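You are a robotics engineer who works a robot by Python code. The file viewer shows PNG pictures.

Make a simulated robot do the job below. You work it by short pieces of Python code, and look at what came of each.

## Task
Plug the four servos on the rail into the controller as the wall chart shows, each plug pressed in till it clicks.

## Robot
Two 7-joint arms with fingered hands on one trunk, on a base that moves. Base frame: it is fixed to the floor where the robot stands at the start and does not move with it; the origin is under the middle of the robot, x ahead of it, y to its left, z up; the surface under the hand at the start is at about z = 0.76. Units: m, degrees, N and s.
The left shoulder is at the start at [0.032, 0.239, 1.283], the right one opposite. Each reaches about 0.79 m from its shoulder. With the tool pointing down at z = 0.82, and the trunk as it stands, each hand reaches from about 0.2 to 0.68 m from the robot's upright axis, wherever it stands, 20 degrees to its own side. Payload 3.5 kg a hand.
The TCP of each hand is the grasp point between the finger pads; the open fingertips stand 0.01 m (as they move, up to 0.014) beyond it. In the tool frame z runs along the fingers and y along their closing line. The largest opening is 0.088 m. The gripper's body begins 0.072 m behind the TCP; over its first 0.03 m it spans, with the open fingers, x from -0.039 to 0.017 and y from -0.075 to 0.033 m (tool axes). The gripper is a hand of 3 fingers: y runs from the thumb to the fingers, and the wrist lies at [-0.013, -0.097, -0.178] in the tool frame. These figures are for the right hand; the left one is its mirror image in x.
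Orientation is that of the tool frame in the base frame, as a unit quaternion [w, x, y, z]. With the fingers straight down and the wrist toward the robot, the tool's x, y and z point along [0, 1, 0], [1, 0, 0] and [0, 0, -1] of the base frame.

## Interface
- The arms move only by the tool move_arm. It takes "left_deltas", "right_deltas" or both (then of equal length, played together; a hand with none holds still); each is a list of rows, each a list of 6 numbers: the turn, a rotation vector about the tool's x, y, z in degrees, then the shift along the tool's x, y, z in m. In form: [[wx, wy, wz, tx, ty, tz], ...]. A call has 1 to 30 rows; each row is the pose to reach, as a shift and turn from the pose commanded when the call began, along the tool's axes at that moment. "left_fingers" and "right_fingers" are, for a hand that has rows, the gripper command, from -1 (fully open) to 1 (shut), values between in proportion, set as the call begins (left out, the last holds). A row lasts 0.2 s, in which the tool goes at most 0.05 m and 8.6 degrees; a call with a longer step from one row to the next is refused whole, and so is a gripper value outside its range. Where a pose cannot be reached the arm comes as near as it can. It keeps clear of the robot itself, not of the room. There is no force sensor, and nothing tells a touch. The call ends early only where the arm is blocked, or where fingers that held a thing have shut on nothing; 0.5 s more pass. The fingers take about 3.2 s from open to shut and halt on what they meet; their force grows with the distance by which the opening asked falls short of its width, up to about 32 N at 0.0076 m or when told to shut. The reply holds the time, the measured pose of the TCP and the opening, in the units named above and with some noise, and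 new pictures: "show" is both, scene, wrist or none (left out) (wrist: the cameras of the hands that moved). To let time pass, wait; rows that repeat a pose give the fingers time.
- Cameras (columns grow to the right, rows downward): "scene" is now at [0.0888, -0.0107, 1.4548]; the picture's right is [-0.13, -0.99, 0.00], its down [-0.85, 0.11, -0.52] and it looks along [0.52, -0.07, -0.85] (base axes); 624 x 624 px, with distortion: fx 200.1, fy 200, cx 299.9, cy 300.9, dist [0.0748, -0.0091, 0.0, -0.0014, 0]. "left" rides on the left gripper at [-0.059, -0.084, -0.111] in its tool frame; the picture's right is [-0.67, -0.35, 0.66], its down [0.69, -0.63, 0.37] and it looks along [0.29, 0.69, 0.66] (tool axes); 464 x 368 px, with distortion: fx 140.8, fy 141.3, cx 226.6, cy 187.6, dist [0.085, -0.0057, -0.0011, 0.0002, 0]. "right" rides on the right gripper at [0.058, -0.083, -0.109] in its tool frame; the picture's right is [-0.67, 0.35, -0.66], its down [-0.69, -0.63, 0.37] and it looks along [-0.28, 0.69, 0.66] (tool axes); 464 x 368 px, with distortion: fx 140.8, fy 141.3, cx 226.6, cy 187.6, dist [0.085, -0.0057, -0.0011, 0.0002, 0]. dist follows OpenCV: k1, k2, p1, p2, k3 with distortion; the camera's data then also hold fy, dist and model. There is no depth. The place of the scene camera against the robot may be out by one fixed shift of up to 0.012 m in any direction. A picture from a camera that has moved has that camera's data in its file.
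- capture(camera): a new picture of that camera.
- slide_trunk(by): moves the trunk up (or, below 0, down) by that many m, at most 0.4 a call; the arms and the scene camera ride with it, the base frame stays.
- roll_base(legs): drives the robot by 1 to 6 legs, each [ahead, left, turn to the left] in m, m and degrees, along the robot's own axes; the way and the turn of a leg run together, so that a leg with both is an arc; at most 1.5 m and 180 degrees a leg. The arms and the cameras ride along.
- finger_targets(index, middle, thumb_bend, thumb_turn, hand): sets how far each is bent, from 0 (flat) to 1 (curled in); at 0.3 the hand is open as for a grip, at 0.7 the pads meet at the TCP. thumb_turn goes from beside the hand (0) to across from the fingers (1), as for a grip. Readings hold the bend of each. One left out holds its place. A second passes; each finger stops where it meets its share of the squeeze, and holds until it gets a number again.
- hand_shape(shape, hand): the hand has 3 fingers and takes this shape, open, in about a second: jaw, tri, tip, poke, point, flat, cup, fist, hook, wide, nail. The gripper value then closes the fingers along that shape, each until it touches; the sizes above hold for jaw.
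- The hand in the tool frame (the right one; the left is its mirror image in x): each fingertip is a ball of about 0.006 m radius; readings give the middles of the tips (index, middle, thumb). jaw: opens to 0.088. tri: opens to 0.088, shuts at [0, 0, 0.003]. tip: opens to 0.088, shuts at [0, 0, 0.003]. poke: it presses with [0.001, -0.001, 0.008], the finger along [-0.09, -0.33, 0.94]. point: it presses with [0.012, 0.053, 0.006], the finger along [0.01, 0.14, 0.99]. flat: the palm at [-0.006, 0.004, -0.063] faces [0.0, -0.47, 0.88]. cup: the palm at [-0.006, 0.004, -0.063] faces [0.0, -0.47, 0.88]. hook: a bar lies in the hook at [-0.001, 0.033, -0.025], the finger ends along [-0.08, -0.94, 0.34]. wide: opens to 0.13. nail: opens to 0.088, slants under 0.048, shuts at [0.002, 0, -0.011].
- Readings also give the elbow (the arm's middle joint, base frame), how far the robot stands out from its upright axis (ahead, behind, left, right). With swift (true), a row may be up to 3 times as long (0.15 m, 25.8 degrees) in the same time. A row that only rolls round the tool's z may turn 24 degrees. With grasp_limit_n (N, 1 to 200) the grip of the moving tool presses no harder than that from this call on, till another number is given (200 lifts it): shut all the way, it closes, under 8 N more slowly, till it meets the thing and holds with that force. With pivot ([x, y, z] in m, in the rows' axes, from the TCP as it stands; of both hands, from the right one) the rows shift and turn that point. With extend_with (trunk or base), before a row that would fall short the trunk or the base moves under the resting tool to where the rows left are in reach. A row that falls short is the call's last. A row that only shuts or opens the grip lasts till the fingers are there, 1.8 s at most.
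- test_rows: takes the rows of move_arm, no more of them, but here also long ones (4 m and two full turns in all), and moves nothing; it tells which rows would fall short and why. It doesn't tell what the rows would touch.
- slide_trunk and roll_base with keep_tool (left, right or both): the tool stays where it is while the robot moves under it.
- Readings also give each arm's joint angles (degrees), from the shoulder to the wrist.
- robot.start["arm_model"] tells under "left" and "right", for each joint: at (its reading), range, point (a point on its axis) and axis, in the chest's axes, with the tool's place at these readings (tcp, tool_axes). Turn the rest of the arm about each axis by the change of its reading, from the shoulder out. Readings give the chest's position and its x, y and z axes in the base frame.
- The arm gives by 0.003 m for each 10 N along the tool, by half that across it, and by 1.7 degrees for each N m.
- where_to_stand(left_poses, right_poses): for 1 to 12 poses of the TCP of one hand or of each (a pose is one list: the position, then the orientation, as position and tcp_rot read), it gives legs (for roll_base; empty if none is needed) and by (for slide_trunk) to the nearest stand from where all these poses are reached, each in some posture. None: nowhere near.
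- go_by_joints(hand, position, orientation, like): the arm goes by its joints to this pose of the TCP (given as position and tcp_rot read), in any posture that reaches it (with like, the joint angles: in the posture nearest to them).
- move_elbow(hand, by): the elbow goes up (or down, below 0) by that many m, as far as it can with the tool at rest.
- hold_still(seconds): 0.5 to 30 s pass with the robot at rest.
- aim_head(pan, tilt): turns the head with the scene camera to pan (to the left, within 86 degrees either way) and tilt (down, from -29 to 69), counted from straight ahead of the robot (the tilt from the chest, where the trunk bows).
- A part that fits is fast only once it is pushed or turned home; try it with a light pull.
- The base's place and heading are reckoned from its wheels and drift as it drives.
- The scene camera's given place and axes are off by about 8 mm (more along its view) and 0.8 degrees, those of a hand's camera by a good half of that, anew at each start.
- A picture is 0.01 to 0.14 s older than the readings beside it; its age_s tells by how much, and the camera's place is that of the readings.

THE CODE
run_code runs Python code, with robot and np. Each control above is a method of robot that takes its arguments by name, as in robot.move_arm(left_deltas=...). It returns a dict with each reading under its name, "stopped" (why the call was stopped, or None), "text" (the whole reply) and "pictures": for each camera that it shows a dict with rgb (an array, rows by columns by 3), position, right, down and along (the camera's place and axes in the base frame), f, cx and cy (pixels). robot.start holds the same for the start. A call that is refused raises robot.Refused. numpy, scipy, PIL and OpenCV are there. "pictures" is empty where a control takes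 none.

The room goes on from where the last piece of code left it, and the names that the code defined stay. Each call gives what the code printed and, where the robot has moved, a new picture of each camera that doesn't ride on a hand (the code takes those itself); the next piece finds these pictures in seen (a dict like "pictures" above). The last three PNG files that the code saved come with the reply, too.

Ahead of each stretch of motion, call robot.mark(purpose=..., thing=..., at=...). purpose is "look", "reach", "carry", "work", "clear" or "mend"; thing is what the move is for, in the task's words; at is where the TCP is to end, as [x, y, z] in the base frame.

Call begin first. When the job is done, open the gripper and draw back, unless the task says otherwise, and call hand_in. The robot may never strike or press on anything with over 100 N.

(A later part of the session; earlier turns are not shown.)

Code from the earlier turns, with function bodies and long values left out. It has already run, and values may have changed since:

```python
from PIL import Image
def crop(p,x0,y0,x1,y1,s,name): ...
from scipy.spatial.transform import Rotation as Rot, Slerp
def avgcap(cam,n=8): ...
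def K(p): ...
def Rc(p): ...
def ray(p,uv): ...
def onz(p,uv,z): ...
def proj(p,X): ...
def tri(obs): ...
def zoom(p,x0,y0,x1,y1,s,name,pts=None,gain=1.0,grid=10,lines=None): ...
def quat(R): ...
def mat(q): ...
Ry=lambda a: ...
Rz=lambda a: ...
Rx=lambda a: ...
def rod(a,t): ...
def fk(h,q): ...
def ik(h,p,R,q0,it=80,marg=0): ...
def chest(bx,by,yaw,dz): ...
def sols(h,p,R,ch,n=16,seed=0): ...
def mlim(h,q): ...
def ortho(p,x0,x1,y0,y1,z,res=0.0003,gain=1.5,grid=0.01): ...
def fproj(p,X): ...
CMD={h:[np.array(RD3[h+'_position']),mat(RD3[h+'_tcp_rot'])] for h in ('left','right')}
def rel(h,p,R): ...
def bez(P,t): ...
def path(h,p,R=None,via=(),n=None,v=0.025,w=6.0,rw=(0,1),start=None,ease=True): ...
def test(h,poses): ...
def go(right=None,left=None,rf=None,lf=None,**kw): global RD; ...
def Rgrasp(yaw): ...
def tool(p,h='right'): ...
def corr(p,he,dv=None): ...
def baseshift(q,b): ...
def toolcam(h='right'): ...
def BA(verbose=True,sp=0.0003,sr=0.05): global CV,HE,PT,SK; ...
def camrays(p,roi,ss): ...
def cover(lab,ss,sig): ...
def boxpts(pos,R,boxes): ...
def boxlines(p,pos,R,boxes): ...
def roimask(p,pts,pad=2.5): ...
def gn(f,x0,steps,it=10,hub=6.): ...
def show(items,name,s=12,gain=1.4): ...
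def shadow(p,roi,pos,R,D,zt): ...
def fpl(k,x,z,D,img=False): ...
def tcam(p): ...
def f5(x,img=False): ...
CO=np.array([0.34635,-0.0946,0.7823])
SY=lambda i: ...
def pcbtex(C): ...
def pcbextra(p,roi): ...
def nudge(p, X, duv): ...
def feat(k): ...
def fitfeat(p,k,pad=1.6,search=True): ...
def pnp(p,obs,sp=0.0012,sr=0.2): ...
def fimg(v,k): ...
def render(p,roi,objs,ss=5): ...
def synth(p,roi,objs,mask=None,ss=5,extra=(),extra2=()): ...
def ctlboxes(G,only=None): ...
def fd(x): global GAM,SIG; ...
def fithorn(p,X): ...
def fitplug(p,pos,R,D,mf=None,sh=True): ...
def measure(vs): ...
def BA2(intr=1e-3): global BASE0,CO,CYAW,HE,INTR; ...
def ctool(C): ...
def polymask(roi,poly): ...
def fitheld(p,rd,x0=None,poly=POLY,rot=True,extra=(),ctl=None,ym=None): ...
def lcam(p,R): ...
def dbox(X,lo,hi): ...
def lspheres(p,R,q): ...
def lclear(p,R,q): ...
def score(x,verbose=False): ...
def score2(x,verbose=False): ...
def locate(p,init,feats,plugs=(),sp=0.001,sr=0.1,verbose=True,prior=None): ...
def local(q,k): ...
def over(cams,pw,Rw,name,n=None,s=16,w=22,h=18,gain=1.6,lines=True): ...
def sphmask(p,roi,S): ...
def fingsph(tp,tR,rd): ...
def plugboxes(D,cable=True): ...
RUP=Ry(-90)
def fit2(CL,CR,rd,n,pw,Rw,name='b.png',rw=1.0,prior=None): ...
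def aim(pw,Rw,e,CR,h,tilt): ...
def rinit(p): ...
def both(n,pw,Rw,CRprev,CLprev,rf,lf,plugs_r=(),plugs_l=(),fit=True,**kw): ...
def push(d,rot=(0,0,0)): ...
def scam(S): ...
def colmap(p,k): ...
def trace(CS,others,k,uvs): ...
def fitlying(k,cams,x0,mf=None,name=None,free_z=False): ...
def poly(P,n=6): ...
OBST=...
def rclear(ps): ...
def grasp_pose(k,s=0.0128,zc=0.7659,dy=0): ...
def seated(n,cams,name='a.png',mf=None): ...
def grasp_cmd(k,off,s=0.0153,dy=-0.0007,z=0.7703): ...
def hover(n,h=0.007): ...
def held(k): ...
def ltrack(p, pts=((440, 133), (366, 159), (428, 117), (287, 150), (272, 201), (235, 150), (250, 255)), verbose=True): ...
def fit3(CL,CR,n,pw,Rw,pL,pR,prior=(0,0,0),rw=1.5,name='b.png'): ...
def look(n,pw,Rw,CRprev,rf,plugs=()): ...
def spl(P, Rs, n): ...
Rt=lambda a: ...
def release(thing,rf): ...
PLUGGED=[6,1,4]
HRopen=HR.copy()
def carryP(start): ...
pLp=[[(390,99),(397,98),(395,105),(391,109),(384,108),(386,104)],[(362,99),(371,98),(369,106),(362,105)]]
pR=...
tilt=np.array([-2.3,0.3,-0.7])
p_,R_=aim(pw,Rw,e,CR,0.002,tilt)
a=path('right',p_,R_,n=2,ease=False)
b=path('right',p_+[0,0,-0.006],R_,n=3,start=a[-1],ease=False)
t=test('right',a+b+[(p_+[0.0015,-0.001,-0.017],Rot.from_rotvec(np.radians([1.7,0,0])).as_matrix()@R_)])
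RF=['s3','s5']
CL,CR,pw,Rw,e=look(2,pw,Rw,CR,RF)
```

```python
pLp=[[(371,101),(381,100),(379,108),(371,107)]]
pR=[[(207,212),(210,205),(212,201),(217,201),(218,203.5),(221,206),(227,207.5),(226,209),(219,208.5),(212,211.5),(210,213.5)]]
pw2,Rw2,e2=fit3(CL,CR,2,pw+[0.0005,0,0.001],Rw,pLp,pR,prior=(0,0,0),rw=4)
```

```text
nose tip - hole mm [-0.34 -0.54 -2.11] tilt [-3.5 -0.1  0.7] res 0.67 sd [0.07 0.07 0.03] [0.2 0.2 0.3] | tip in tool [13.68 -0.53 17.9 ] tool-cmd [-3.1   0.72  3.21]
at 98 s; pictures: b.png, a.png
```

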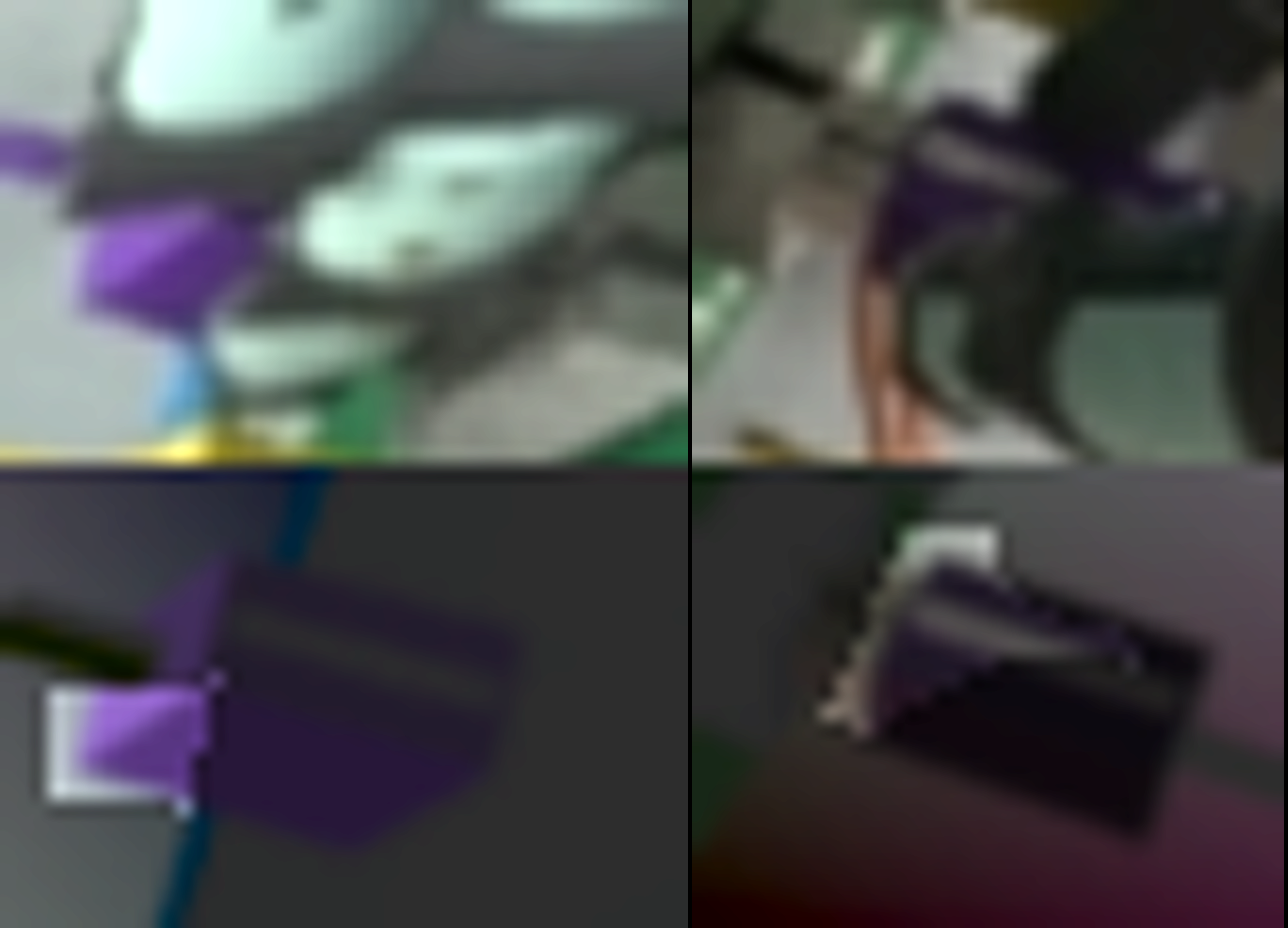

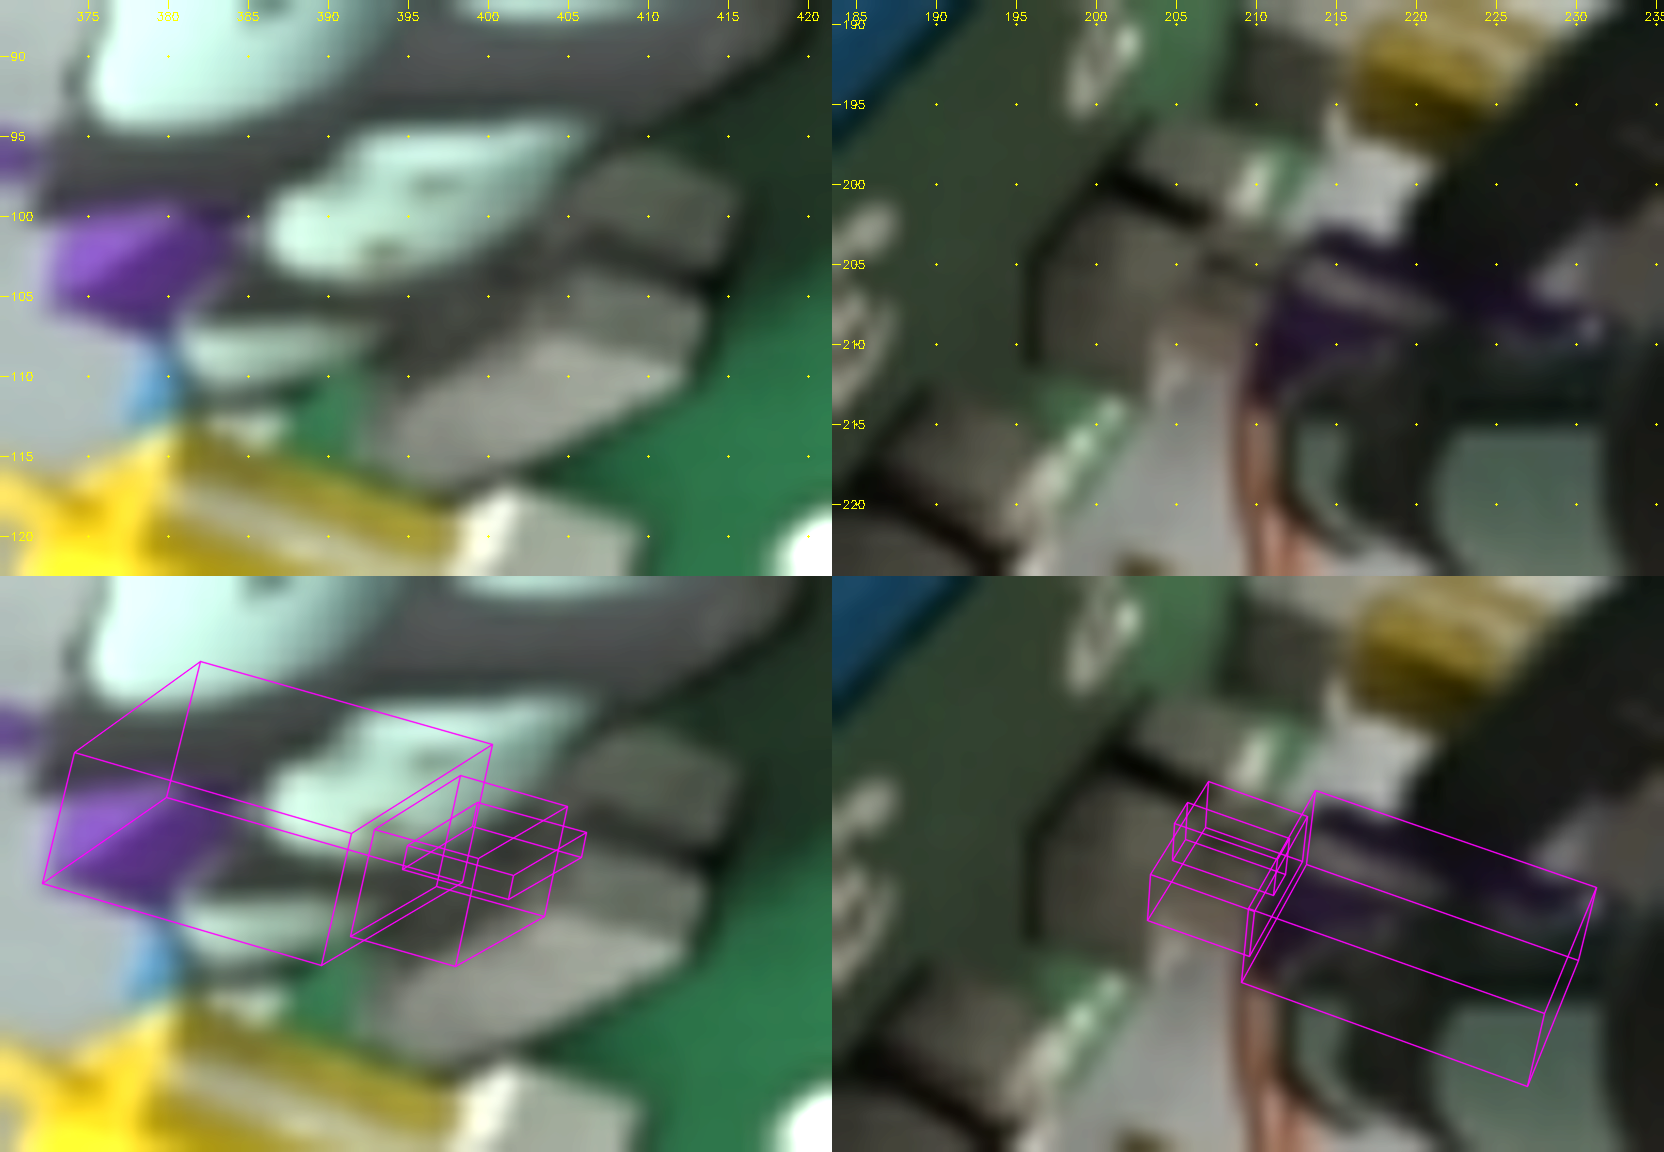

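```python
pw,Rw=pw2,Rw2
a=path('right',*push([0,0,-0.8]),n=2,ease=False);b=path('right',*push([0.5,-0.4,-4.5],[1.3,0,0]),n=2,start=a[-1],ease=False);go(a+b,rf=1,grasp_limit_n=25)
CL,CR,pw,Rw,e=look(2,pw,Rw,CR,RF)
```

```text
right t 99.6 pos [ 0.3401 -0.0507  0.8001] err mm [-3.1  0.8  4. ] rot err [-0.15 -0.06  0.14] gap 0.0048 
  q [44.5, 63.0, -118.9, 137.4, -21.4, -97.9, 77.0] elbow [0.4122, -0.3158, 1.0634] tips [[0.0013, 0.0091, 0.0033], [-0.0079, -0.0017, -0.0493], [-0.0001, -0.0099, 0.0033]] [0.66, 1.0, 0.67, 1.0] chest [0.0018, 0.0, 1.1825] [-0.0036, -0.0003, 30.5]
cam [ 0.2197 -0.1548  0.8251] d [-0.54 -0.18 -0.19] [ 0.06  0.02 -0.01] {'s3': (0.01, 0.0), 's5': (-0.01, -0.0)}
if rigid [-0.15 -0.21 -4.54] [-2.2 -0.3  0.7] tool-cmd [-3.52  1.44  5.26]
at 100 s; pictures: scene, a.png
```

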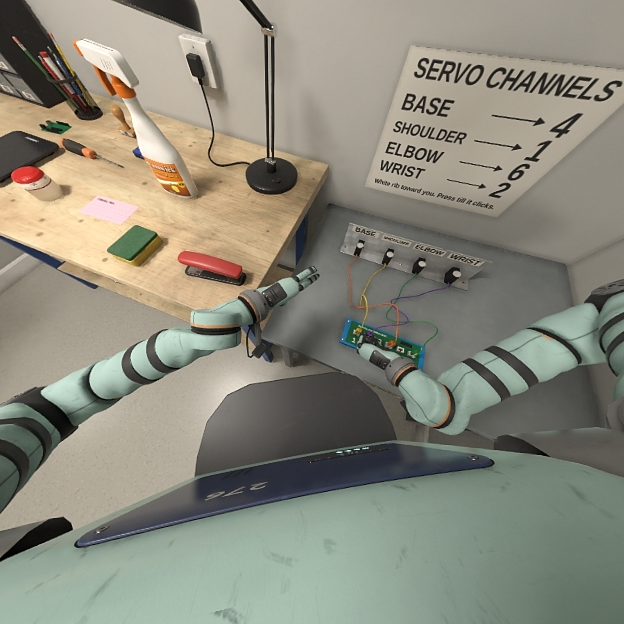

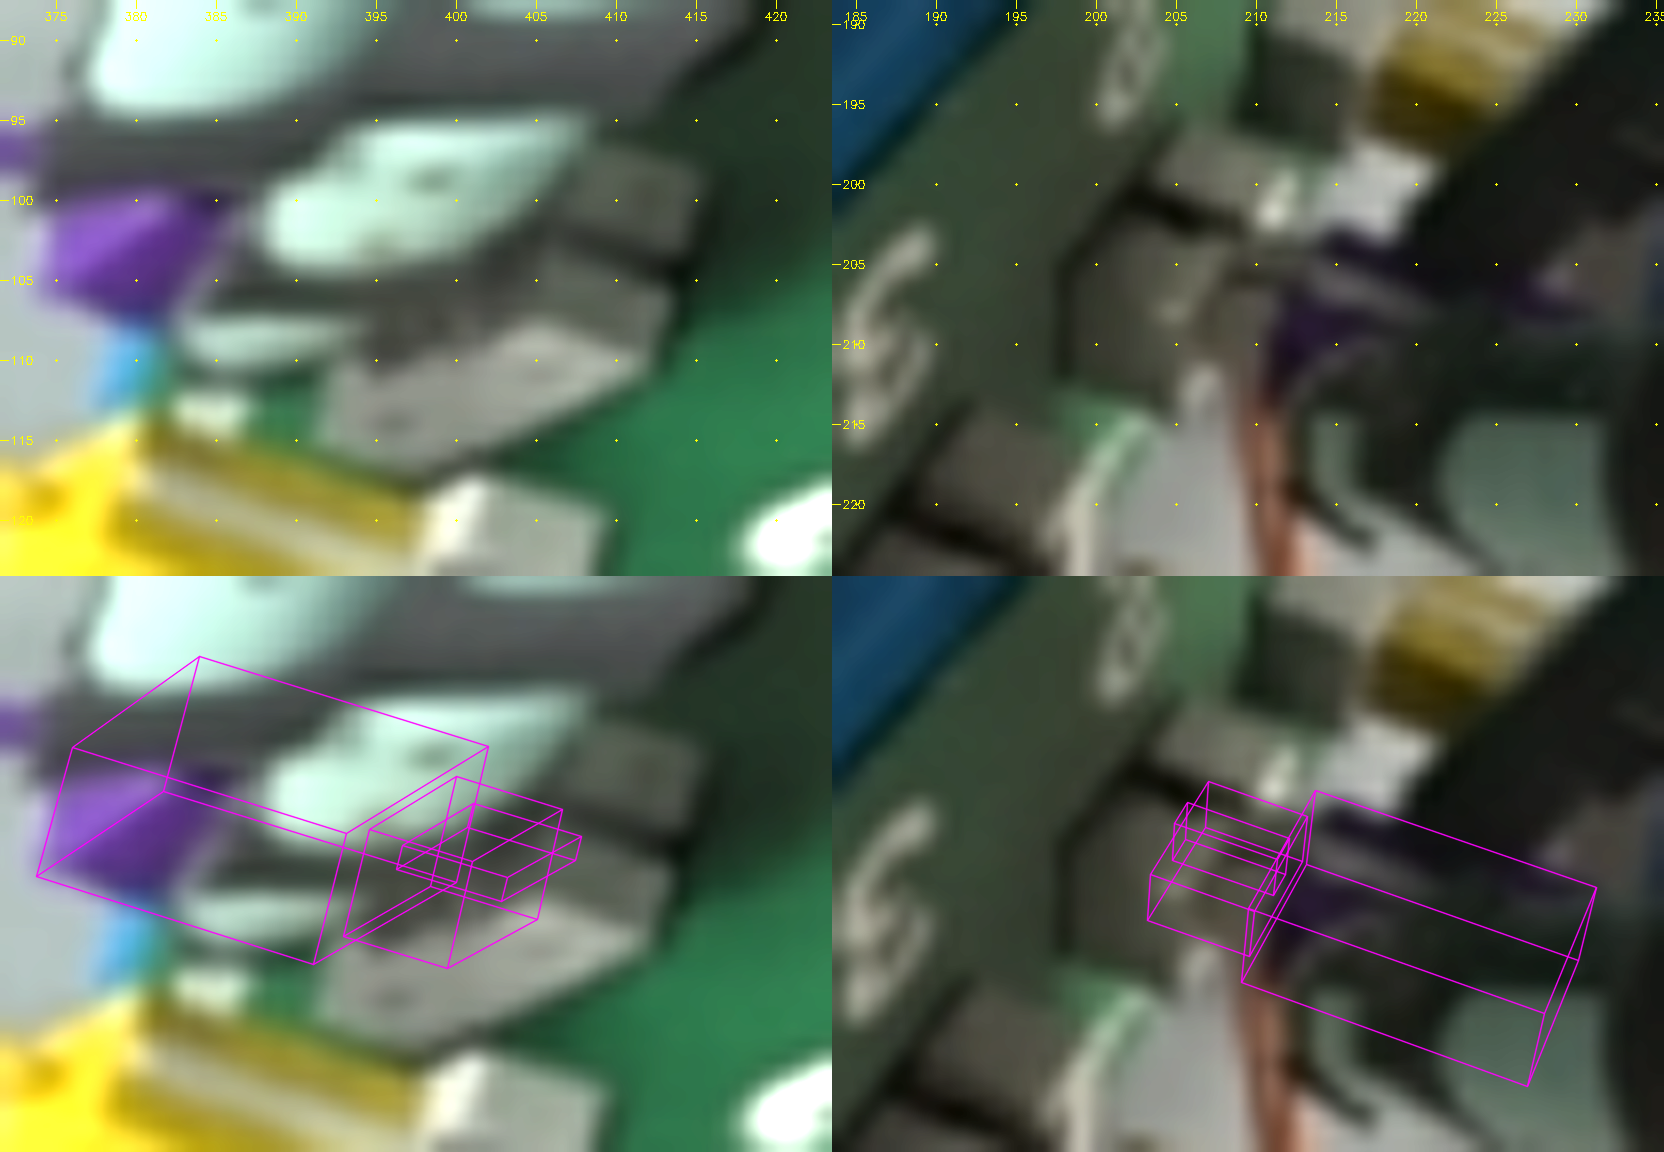

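```python
go(path('right',*push([1.0,-0.8,-6.2],[0.7,0,0]),n=3),rf=1,grasp_limit_n=28)
CL,CR,pw,Rw,e=look(2,pw,Rw,CR,RF)
over([CL,CR],CO+[0,SY(2),0],RUP,'a.png',w=26,gain=2)
```

```text
right t 100.5 pos [ 0.3414 -0.0511  0.7962] err mm [-2.8  1.4  6.3] rot err [ 0.18 -0.18  0.39] gap 0.0045 
  q [45.2, 62.8, -120.3, 136.4, -22.8, -98.1, 79.0] elbow [0.4123, -0.3136, 1.0608] tips [[0.001, 0.0087, 0.0038], [-0.0079, -0.0017, -0.0493], [0.0004, -0.0089, 0.0023]] [0.66, 1.0, 0.67, 1.0] chest [0.0015, 0.0023, 1.1809] [-0.0036, -0.0002, 30.5]
cam [ 0.2205 -0.1563  0.819 ] d [-0.23 -0.97  0.27] [-0.08 -0.01 -0.01] {'s3': (-0.01, -0.01), 's5': (0.01, 0.01)}
if rigid [ 0.49 -0.86 -9.33] [-1.6 -0.4  0.9] tool-cmd [-3.9   1.58  6.67]
at 101 s; pictures: scene, a.png
```

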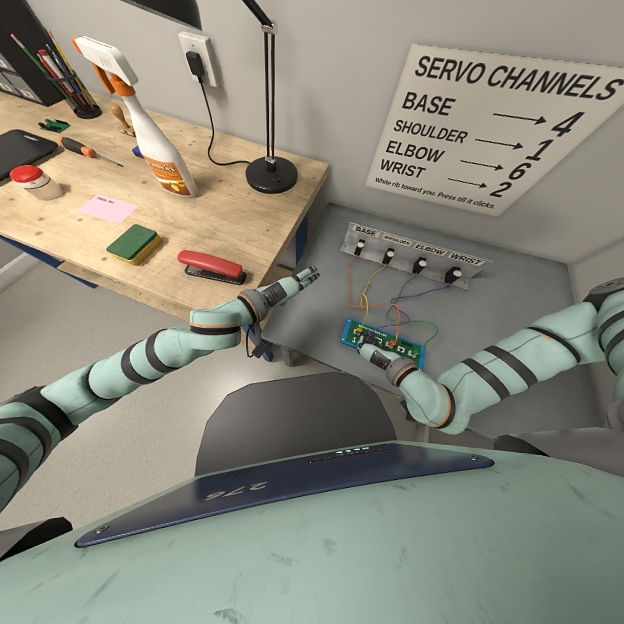

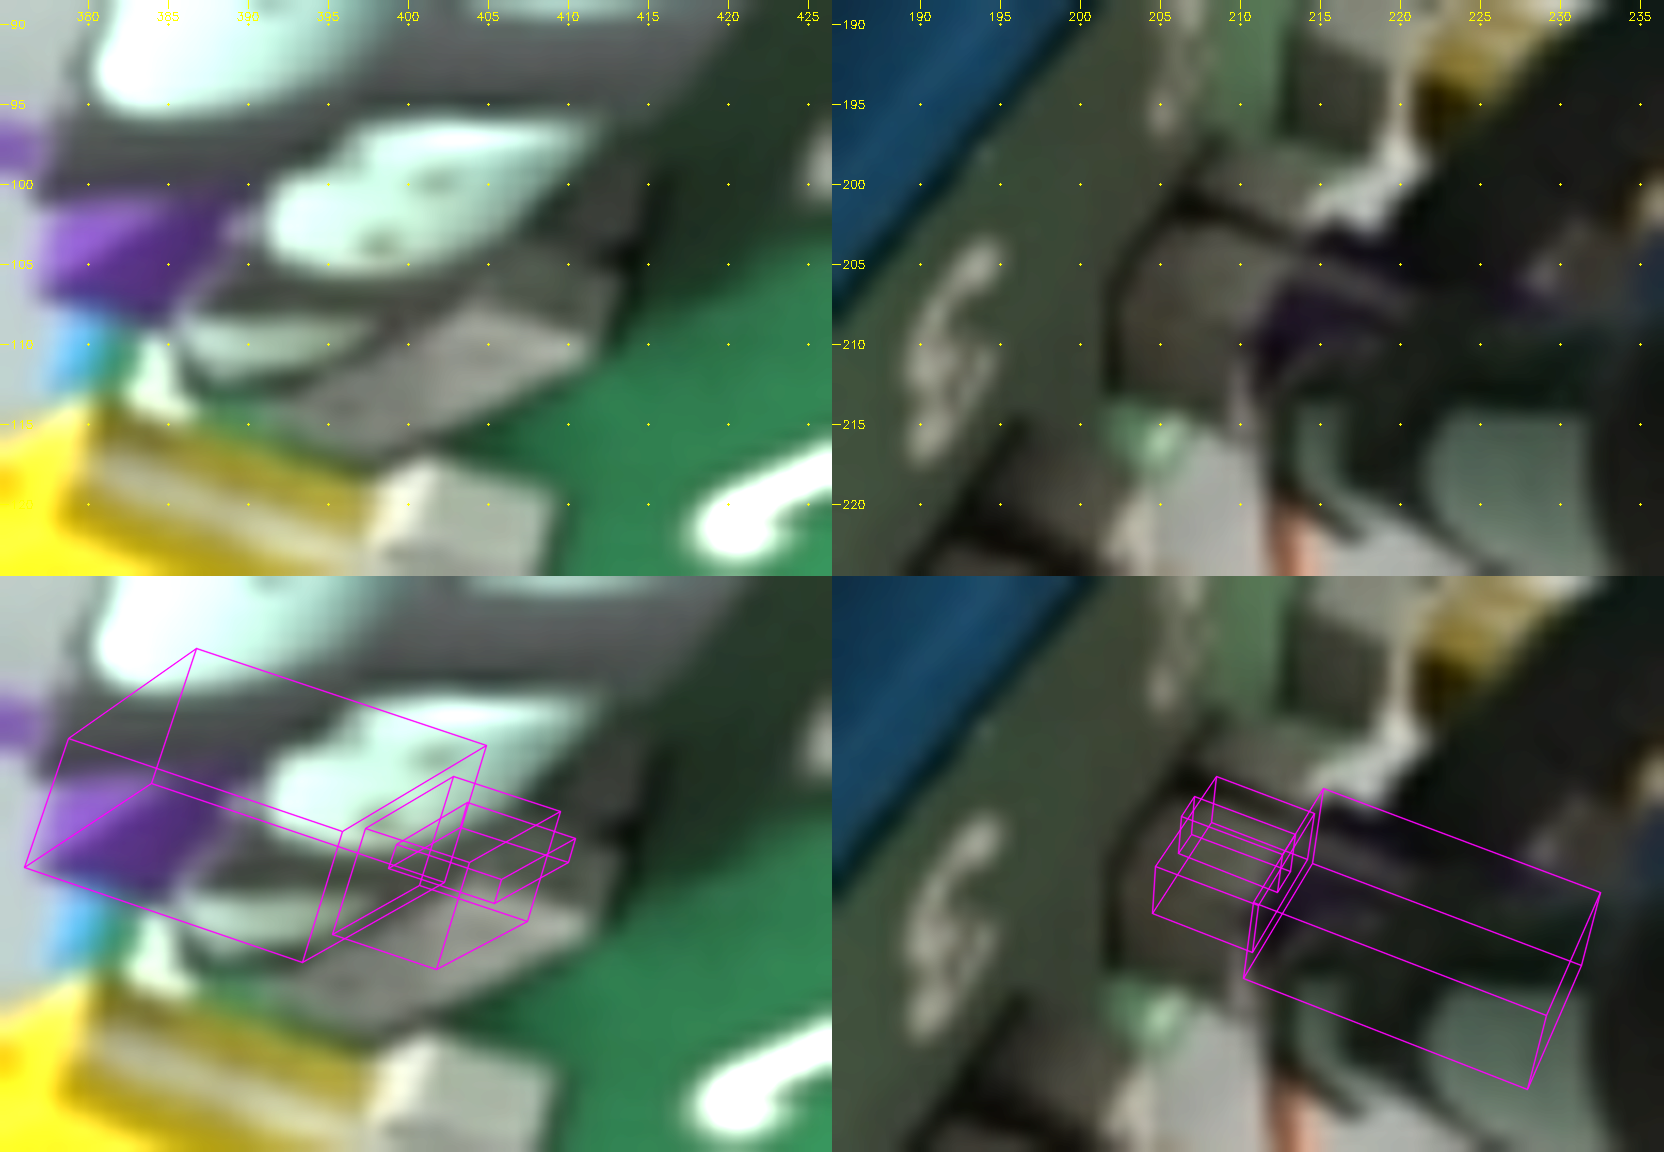

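```python
pp=push([-1.5,0.7,8.3]);robot.mark(purpose='work',thing='WRIST servo plug',at=pp[0].tolist())
go(path('right',*pp,n=5),rf=1,grasp_limit_n=18)
CL,CR,pw,Rw,e=look(2,pw,Rw,CR,RF)
over([CL,CR],CO+[0,SY(2),0],RUP,'a.png',w=26,gain=2)
```

```text
right t 102.0 pos [ 0.3418 -0.0525  0.7993] err mm [-0.9 -0.7  1.1] rot err [-0.14  0.07  0.5 ] gap 0.0045 
  q [45.3, 63.2, -120.1, 137.3, -22.2, -98.2, 78.3] elbow [0.4126, -0.3165, 1.0638] tips [[0.0007, 0.0084, 0.0046], [-0.0079, -0.0017, -0.0493], [0.0025, -0.0098, 0.0027]] [0.66, 1.0, 0.68, 1.0] chest [0.0027, 0.0014, 1.1821] [-0.0036, -0.0003, 30.5]
cam [ 0.2205 -0.1564  0.8224] d [-1.   -0.21  0.63] [ 0.11 -0.02 -0.  ] {'s3': (0.02, 0.0), 's5': (-0.01, -0.0)}
if rigid [ 0.31 -0.94 -6.17] [-1.6 -0.3  0.9] tool-cmd [-2.55  0.8   1.54]
at 102 s; pictures: scene, a.png
```

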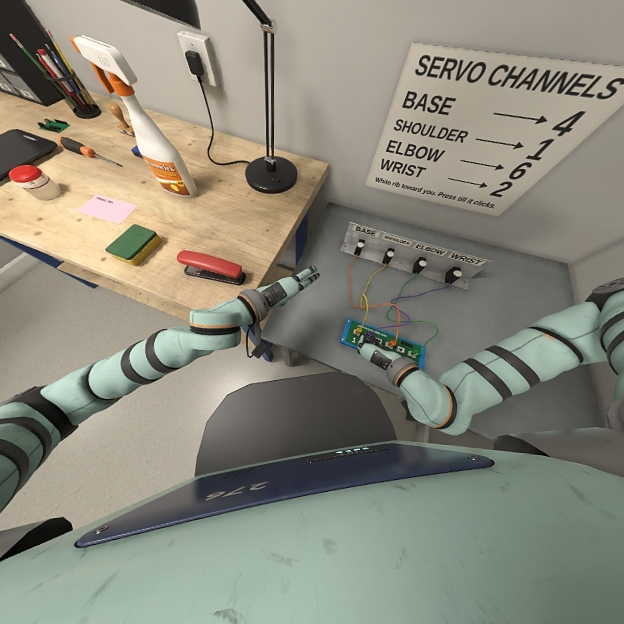

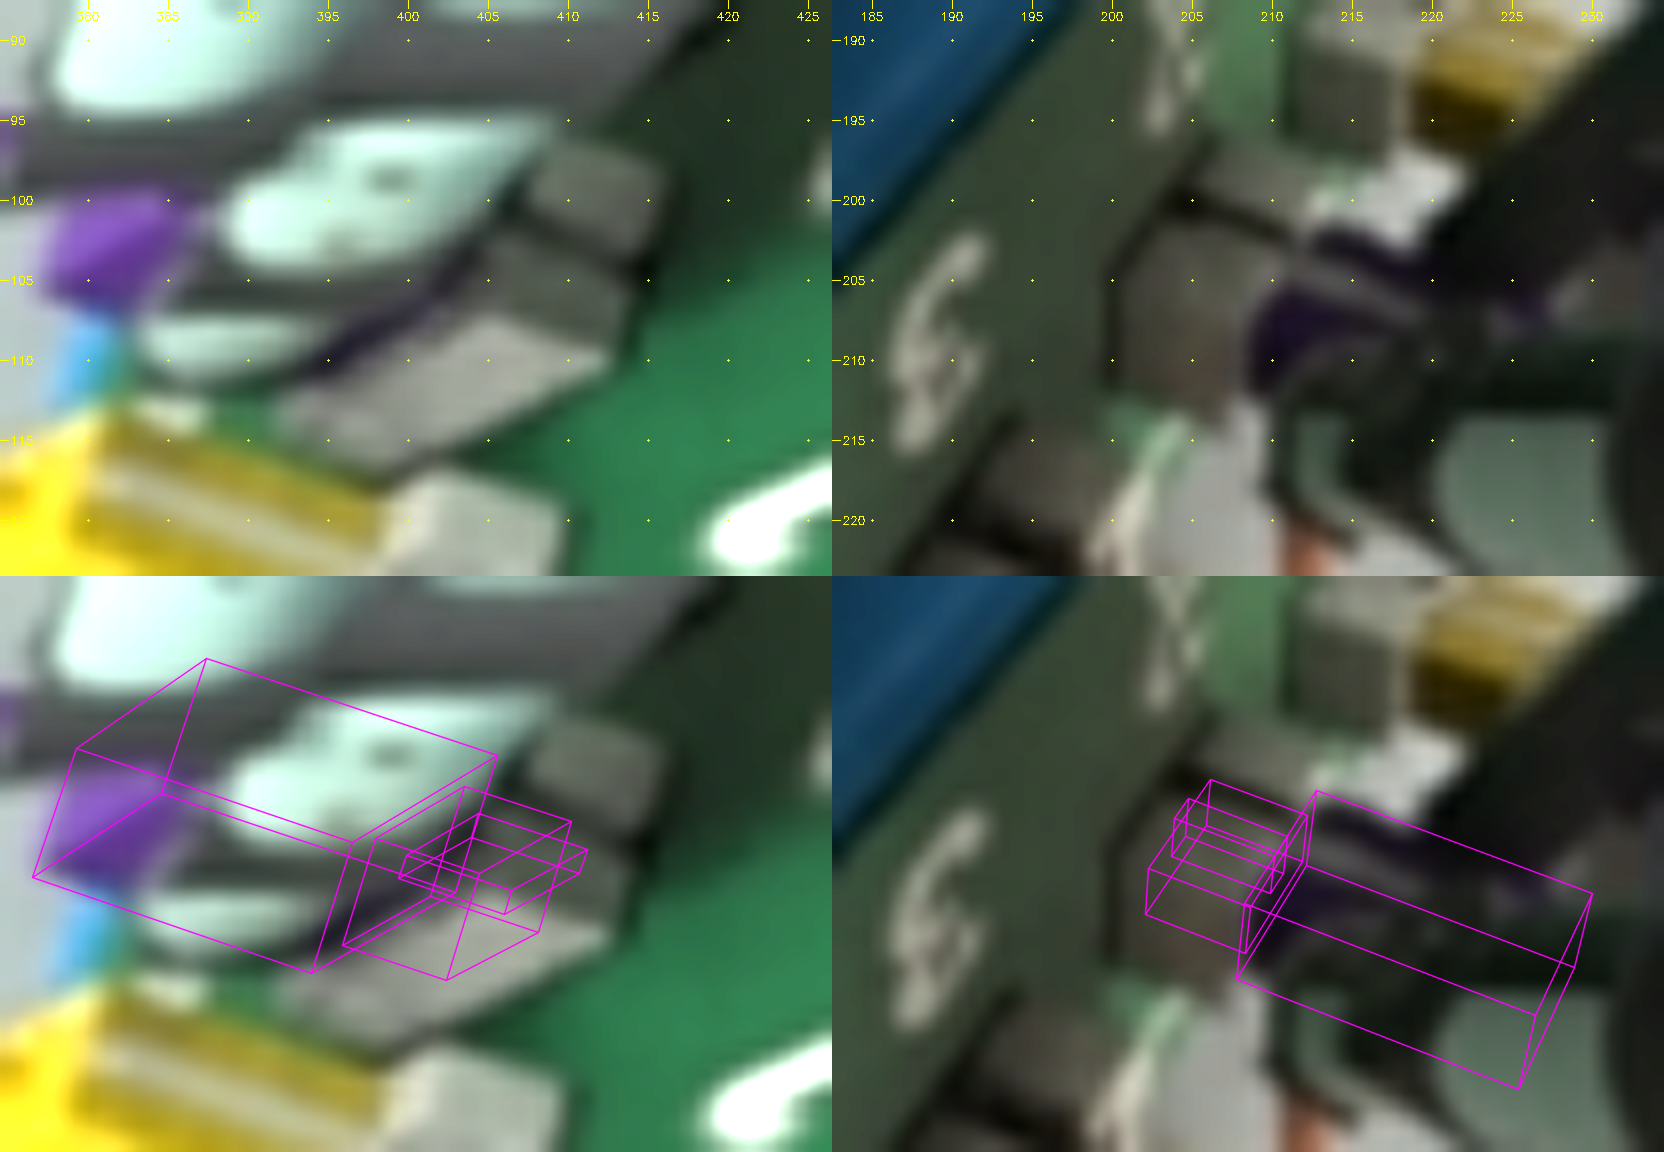

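```python
HR=HRopen
if 2 not in PLUGGED: PLUGGED.append(2)
print(PLUGGED,list(OBST), HR.round(3))
p0,R0_=CMD['right']
rel_=[(p0+np.array(d)*1e-3,R0_) for d in ([0,0,-0.8],[0,0,-1.4],[0,0,-1.6],[-0.2,0,-1.6],[-1,0,-1.4],[-5,0,0],[-13,0,3],[-22,0,6])]
print(test('right',rel_))
Re=Rot.from_rotvec(np.radians([0,-20,0])).as_matrix()@R0_
pe=np.array([0.29,-0.22,0.905])
ret=path('right',pe,Re,via=[rel_[-1][0]+[-0.035,-0.01,0.03]],start=rel_[-1],v=0.028)
print(len(ret));print(test('right',rel_+ret));rclear(rel_[-2:]+ret)
Lp=avgcap('left',4);Image.fromarray(np.asarray(Lp['rgb']).astype(np.uint8)).resize((1392,1104),Image.BICUBIC).save('a.png')
```

```text
[6, 1, 4, 2] ['gr', 'ye', 'or'] [[ 0.     0.021  0.003  0.008]
 [ 0.    -0.021  0.003  0.008]
 [ 0.     0.03  -0.015  0.009]
 [ 0.    -0.028 -0.018  0.011]
 [ 0.     0.042 -0.035  0.012]
 [ 0.    -0.032 -0.04   0.014]
 [-0.01   0.    -0.04   0.009]
 [-0.012  0.02  -0.02   0.01 ]
 [-0.005  0.    -0.07   0.03 ]
 [-0.01  -0.04  -0.1    0.035]
 [-0.013 -0.065 -0.135  0.045]
 [-0.013 -0.097 -0.178  0.066]
 [ 0.062 -0.092 -0.12   0.024]
 [ 0.03  -0.08  -0.13   0.015]]
every row is in reach
right fingertips at the last pose, as now bent (base frame): [[0.322, -0.043, 0.803], [0.285, -0.057, 0.841], [0.321, -0.062, 0.801]]
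11
every row is in reach
right fingertips at the last pose, as now bent (base frame): [[0.292, -0.211, 0.905], [0.245, -0.226, 0.928], [0.292, -0.23, 0.903]]
table  [30, 33, 37, 42, 48, 52, 58, 64, 71, 79, 87, 94, 99]
ctl    [8, 15, 20, 27, 36, 44, 55, 67, 79, 92, 104, 113, 122]
plug   [3, 12, 16, 21, 27, 33, 42, 54, 64, 74, 85, 94, 103]
gr     [82, 86, 87, 86, 84, 78, 70, 64, 63, 71, 82, 90, 99]
ye     [13, 19, 23, 28, 37, 48, 63, 81, 103, 127, 151, 173, 191]
or     [30, 36, 36, 36, 36, 37, 43, 56, 65, 78, 96, 114, 130]
rail   [278, 287, 291, 295, 301, 306, 311, 316, 320, 323, 326, 329, 330]
left   [175, 177, 178, 181, 185, 192, 201, 213, 228, 246, 265, 283, 298]
sh     [264, 260, 258, 255, 252, 248, 244, 241, 239, 241, 244, 250, 256]
at 102 s; pictures: scene, a.png
```

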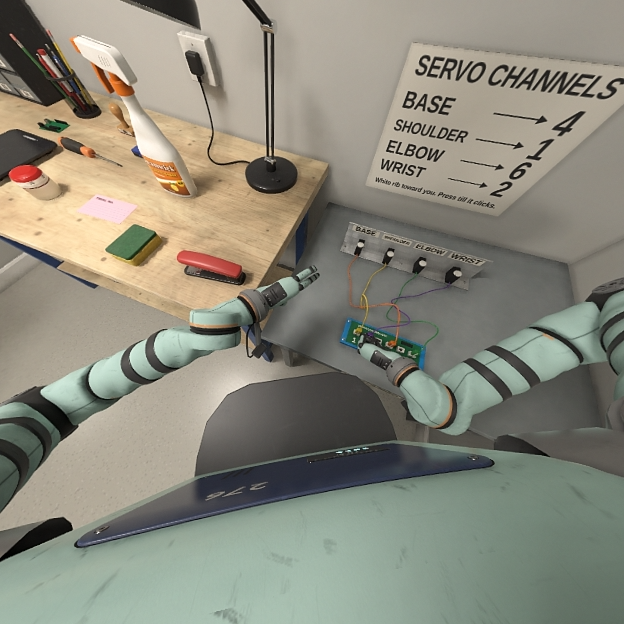

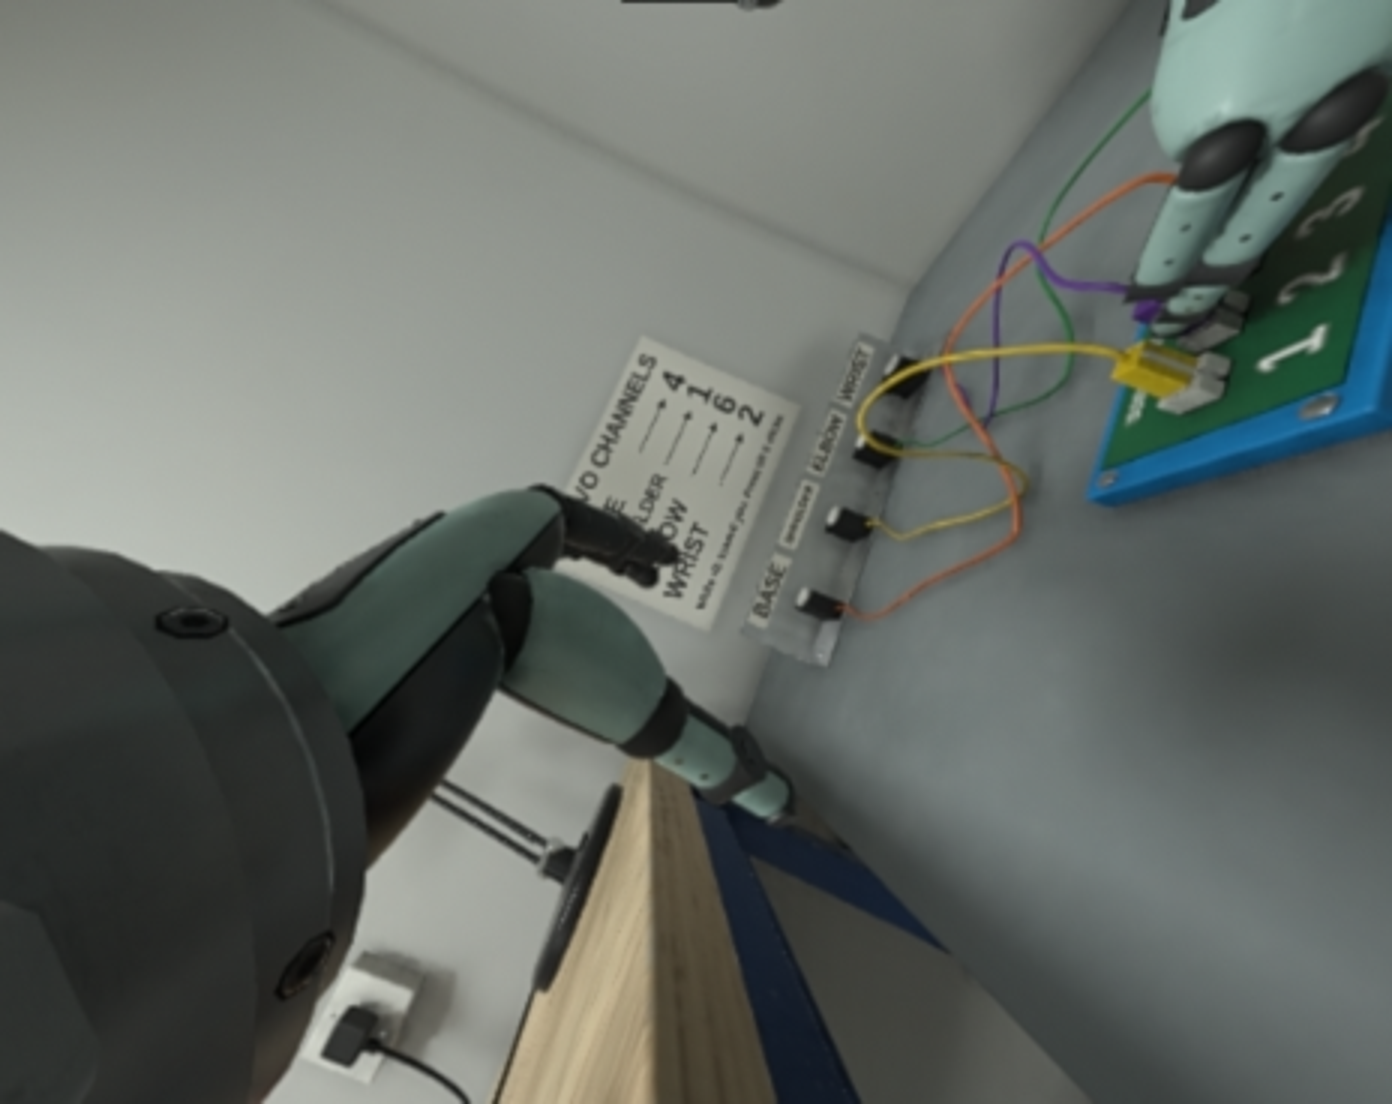

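```python
r=release('WRIST servo plug',0.59)
CL=ltrack(avgcap('left',8));_=seated(2,[CL],name='b.png')
Rp_=avgcap('right',6)
Image.fromarray(np.hstack([zoom(CL,350,60,450,150,7,None,gain=1.6,grid=0),zoom(Rp_,160,160,260,250,7,None,gain=1.8,grid=0)])).save('a.png')
```

```text
right t 104.9 pos [ 0.3218 -0.0507  0.8058] err mm [1.1 1.1 1.6] rot err [-0.14  0.07  0.5 ] gap 0.0165 
  q [41.8, 61.5, -119.1, 139.4, -22.0, -102.2, 76.3] elbow [0.4032, -0.3178, 1.0507] tips [[-0.0001, 0.0154, 0.0025], [-0.0084, -0.0029, -0.0399], [-0.0008, -0.0158, 0.0032]] [0.61, 0.93, 0.63, 1.0] chest [0.0025, 0.001, 1.1821] [-0.0036, -0.0002, 30.5]
(440, 133) [-0.73  0.4 ] 2.6; (366, 159) [-0.14  0.19] 2.1; (287, 150) [ 0.31 -0.37] 37.8; (272, 201) [0.15 0.06] 2.2; -> [-0.87  0.22  0.25] [-0.   -0.06 -0.  ]
channel 2 body over socket mm [-0.05 -0.08  0.48] tilt [ 0.1 -1.8  2.3] 5.68
at 105 s; pictures: scene, b.png, a.png
```

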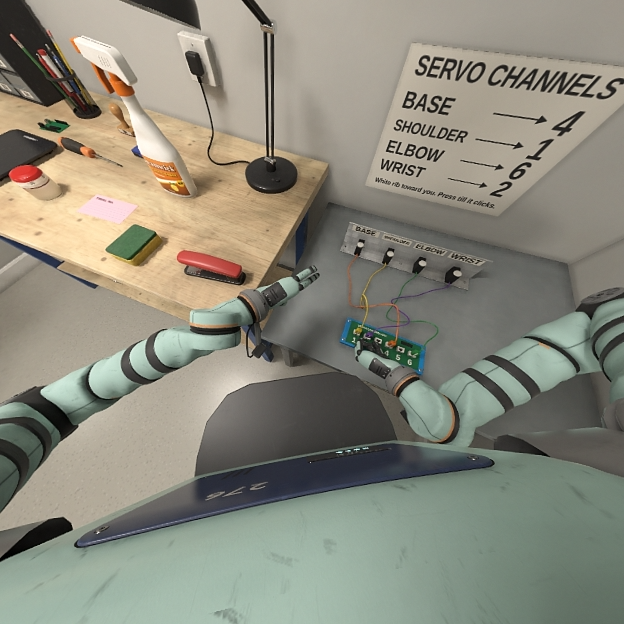

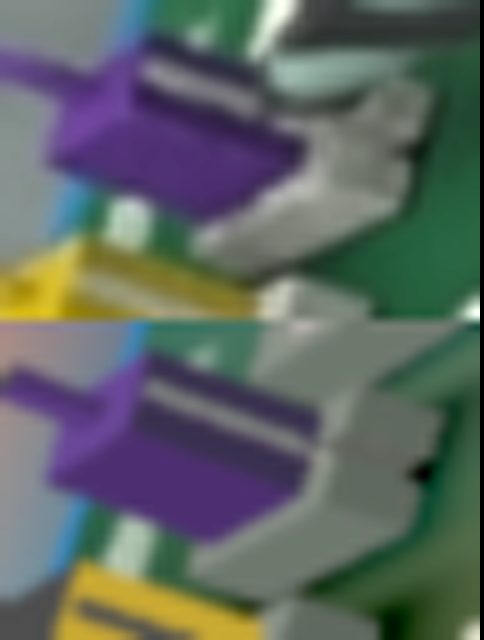

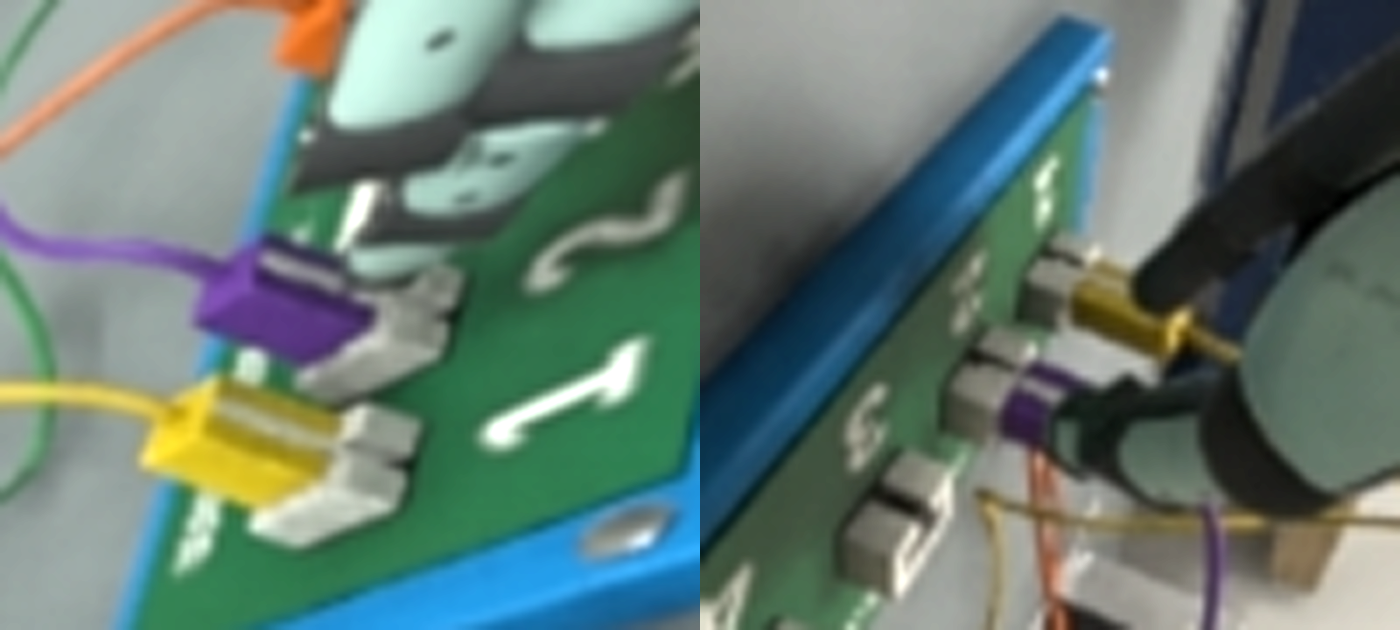

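```python
robot.mark(purpose='clear',thing='WRIST servo plug',at=pe.tolist())
ret=path('right',pe,Re,via=[CMD['right'][0]+[-0.035,-0.01,0.03]],n=12)
r=go(ret,rf=-1)
CL=ltrack(avgcap('left',10));ims=[]
for n in (1,2,4,6): ims+=seated(n,[CL],name=None)
show(ims,'b.png',s=10)
Rp_=avgcap('right',8);Sp=avgcap('scene',8)
Image.fromarray(np.hstack([zoom(CL,330,20,450,150,7,None,gain=1.5,grid=0),zoom(Sp,325,200,507,382,5,None,gain=1.3,grid=0)])).save('a.png')
Image.fromarray(np.asarray(Rp_['rgb']).astype(np.uint8)).resize((1392,1104),Image.BICUBIC).save('c.png')
```

```text
right t 107.7 pos [ 0.2888 -0.2212  0.9056] err mm [-1.2 -1.2  0.6] rot err [0.04 0.24 0.38] gap 0.083 
  q [14.0, 91.5, -124.9, 140.8, -69.2, -111.2, 83.3] elbow [0.3192, -0.4402, 1.1607] tips [[-0.0004, 0.0493, 0.0023], [-0.0084, -0.0029, -0.0399], [-0.0001, -0.0499, 0.0006]] [0.3, 0.93, 0.34, 0.98] chest [0.0033, 0.0004, 1.181] [-0.0036, -0.0002, 30.5]
(440, 133) [-0.97  0.52] 2.5; (366, 159) [-0.27  0.27] 1.7; (287, 150) [ 0.07 -0.36] 37.8; (272, 201) [0.02 0.13] 2.1; -> [-0.73  0.29  0.29] [-0.01 -0.02 -0.05]
channel 1 body over socket mm [-0.29  0.05  1.22] tilt [-2.2 -3.5 -0.4] 5.26
channel 2 body over socket mm [-0.29 -0.04  0.48] tilt [-1.2 -2.   3.7] 4.26
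channel 4 body over socket mm [-0.37 -0.65  0.42] tilt [-1.8  0.1 -2.8] 4.27
channel 6 body over socket mm [-0.43 -0.64  0.82] tilt [-0.8  0.1 -3.8] 4.04
at 108 s; pictures: scene, b.png, a.png, c.png
```

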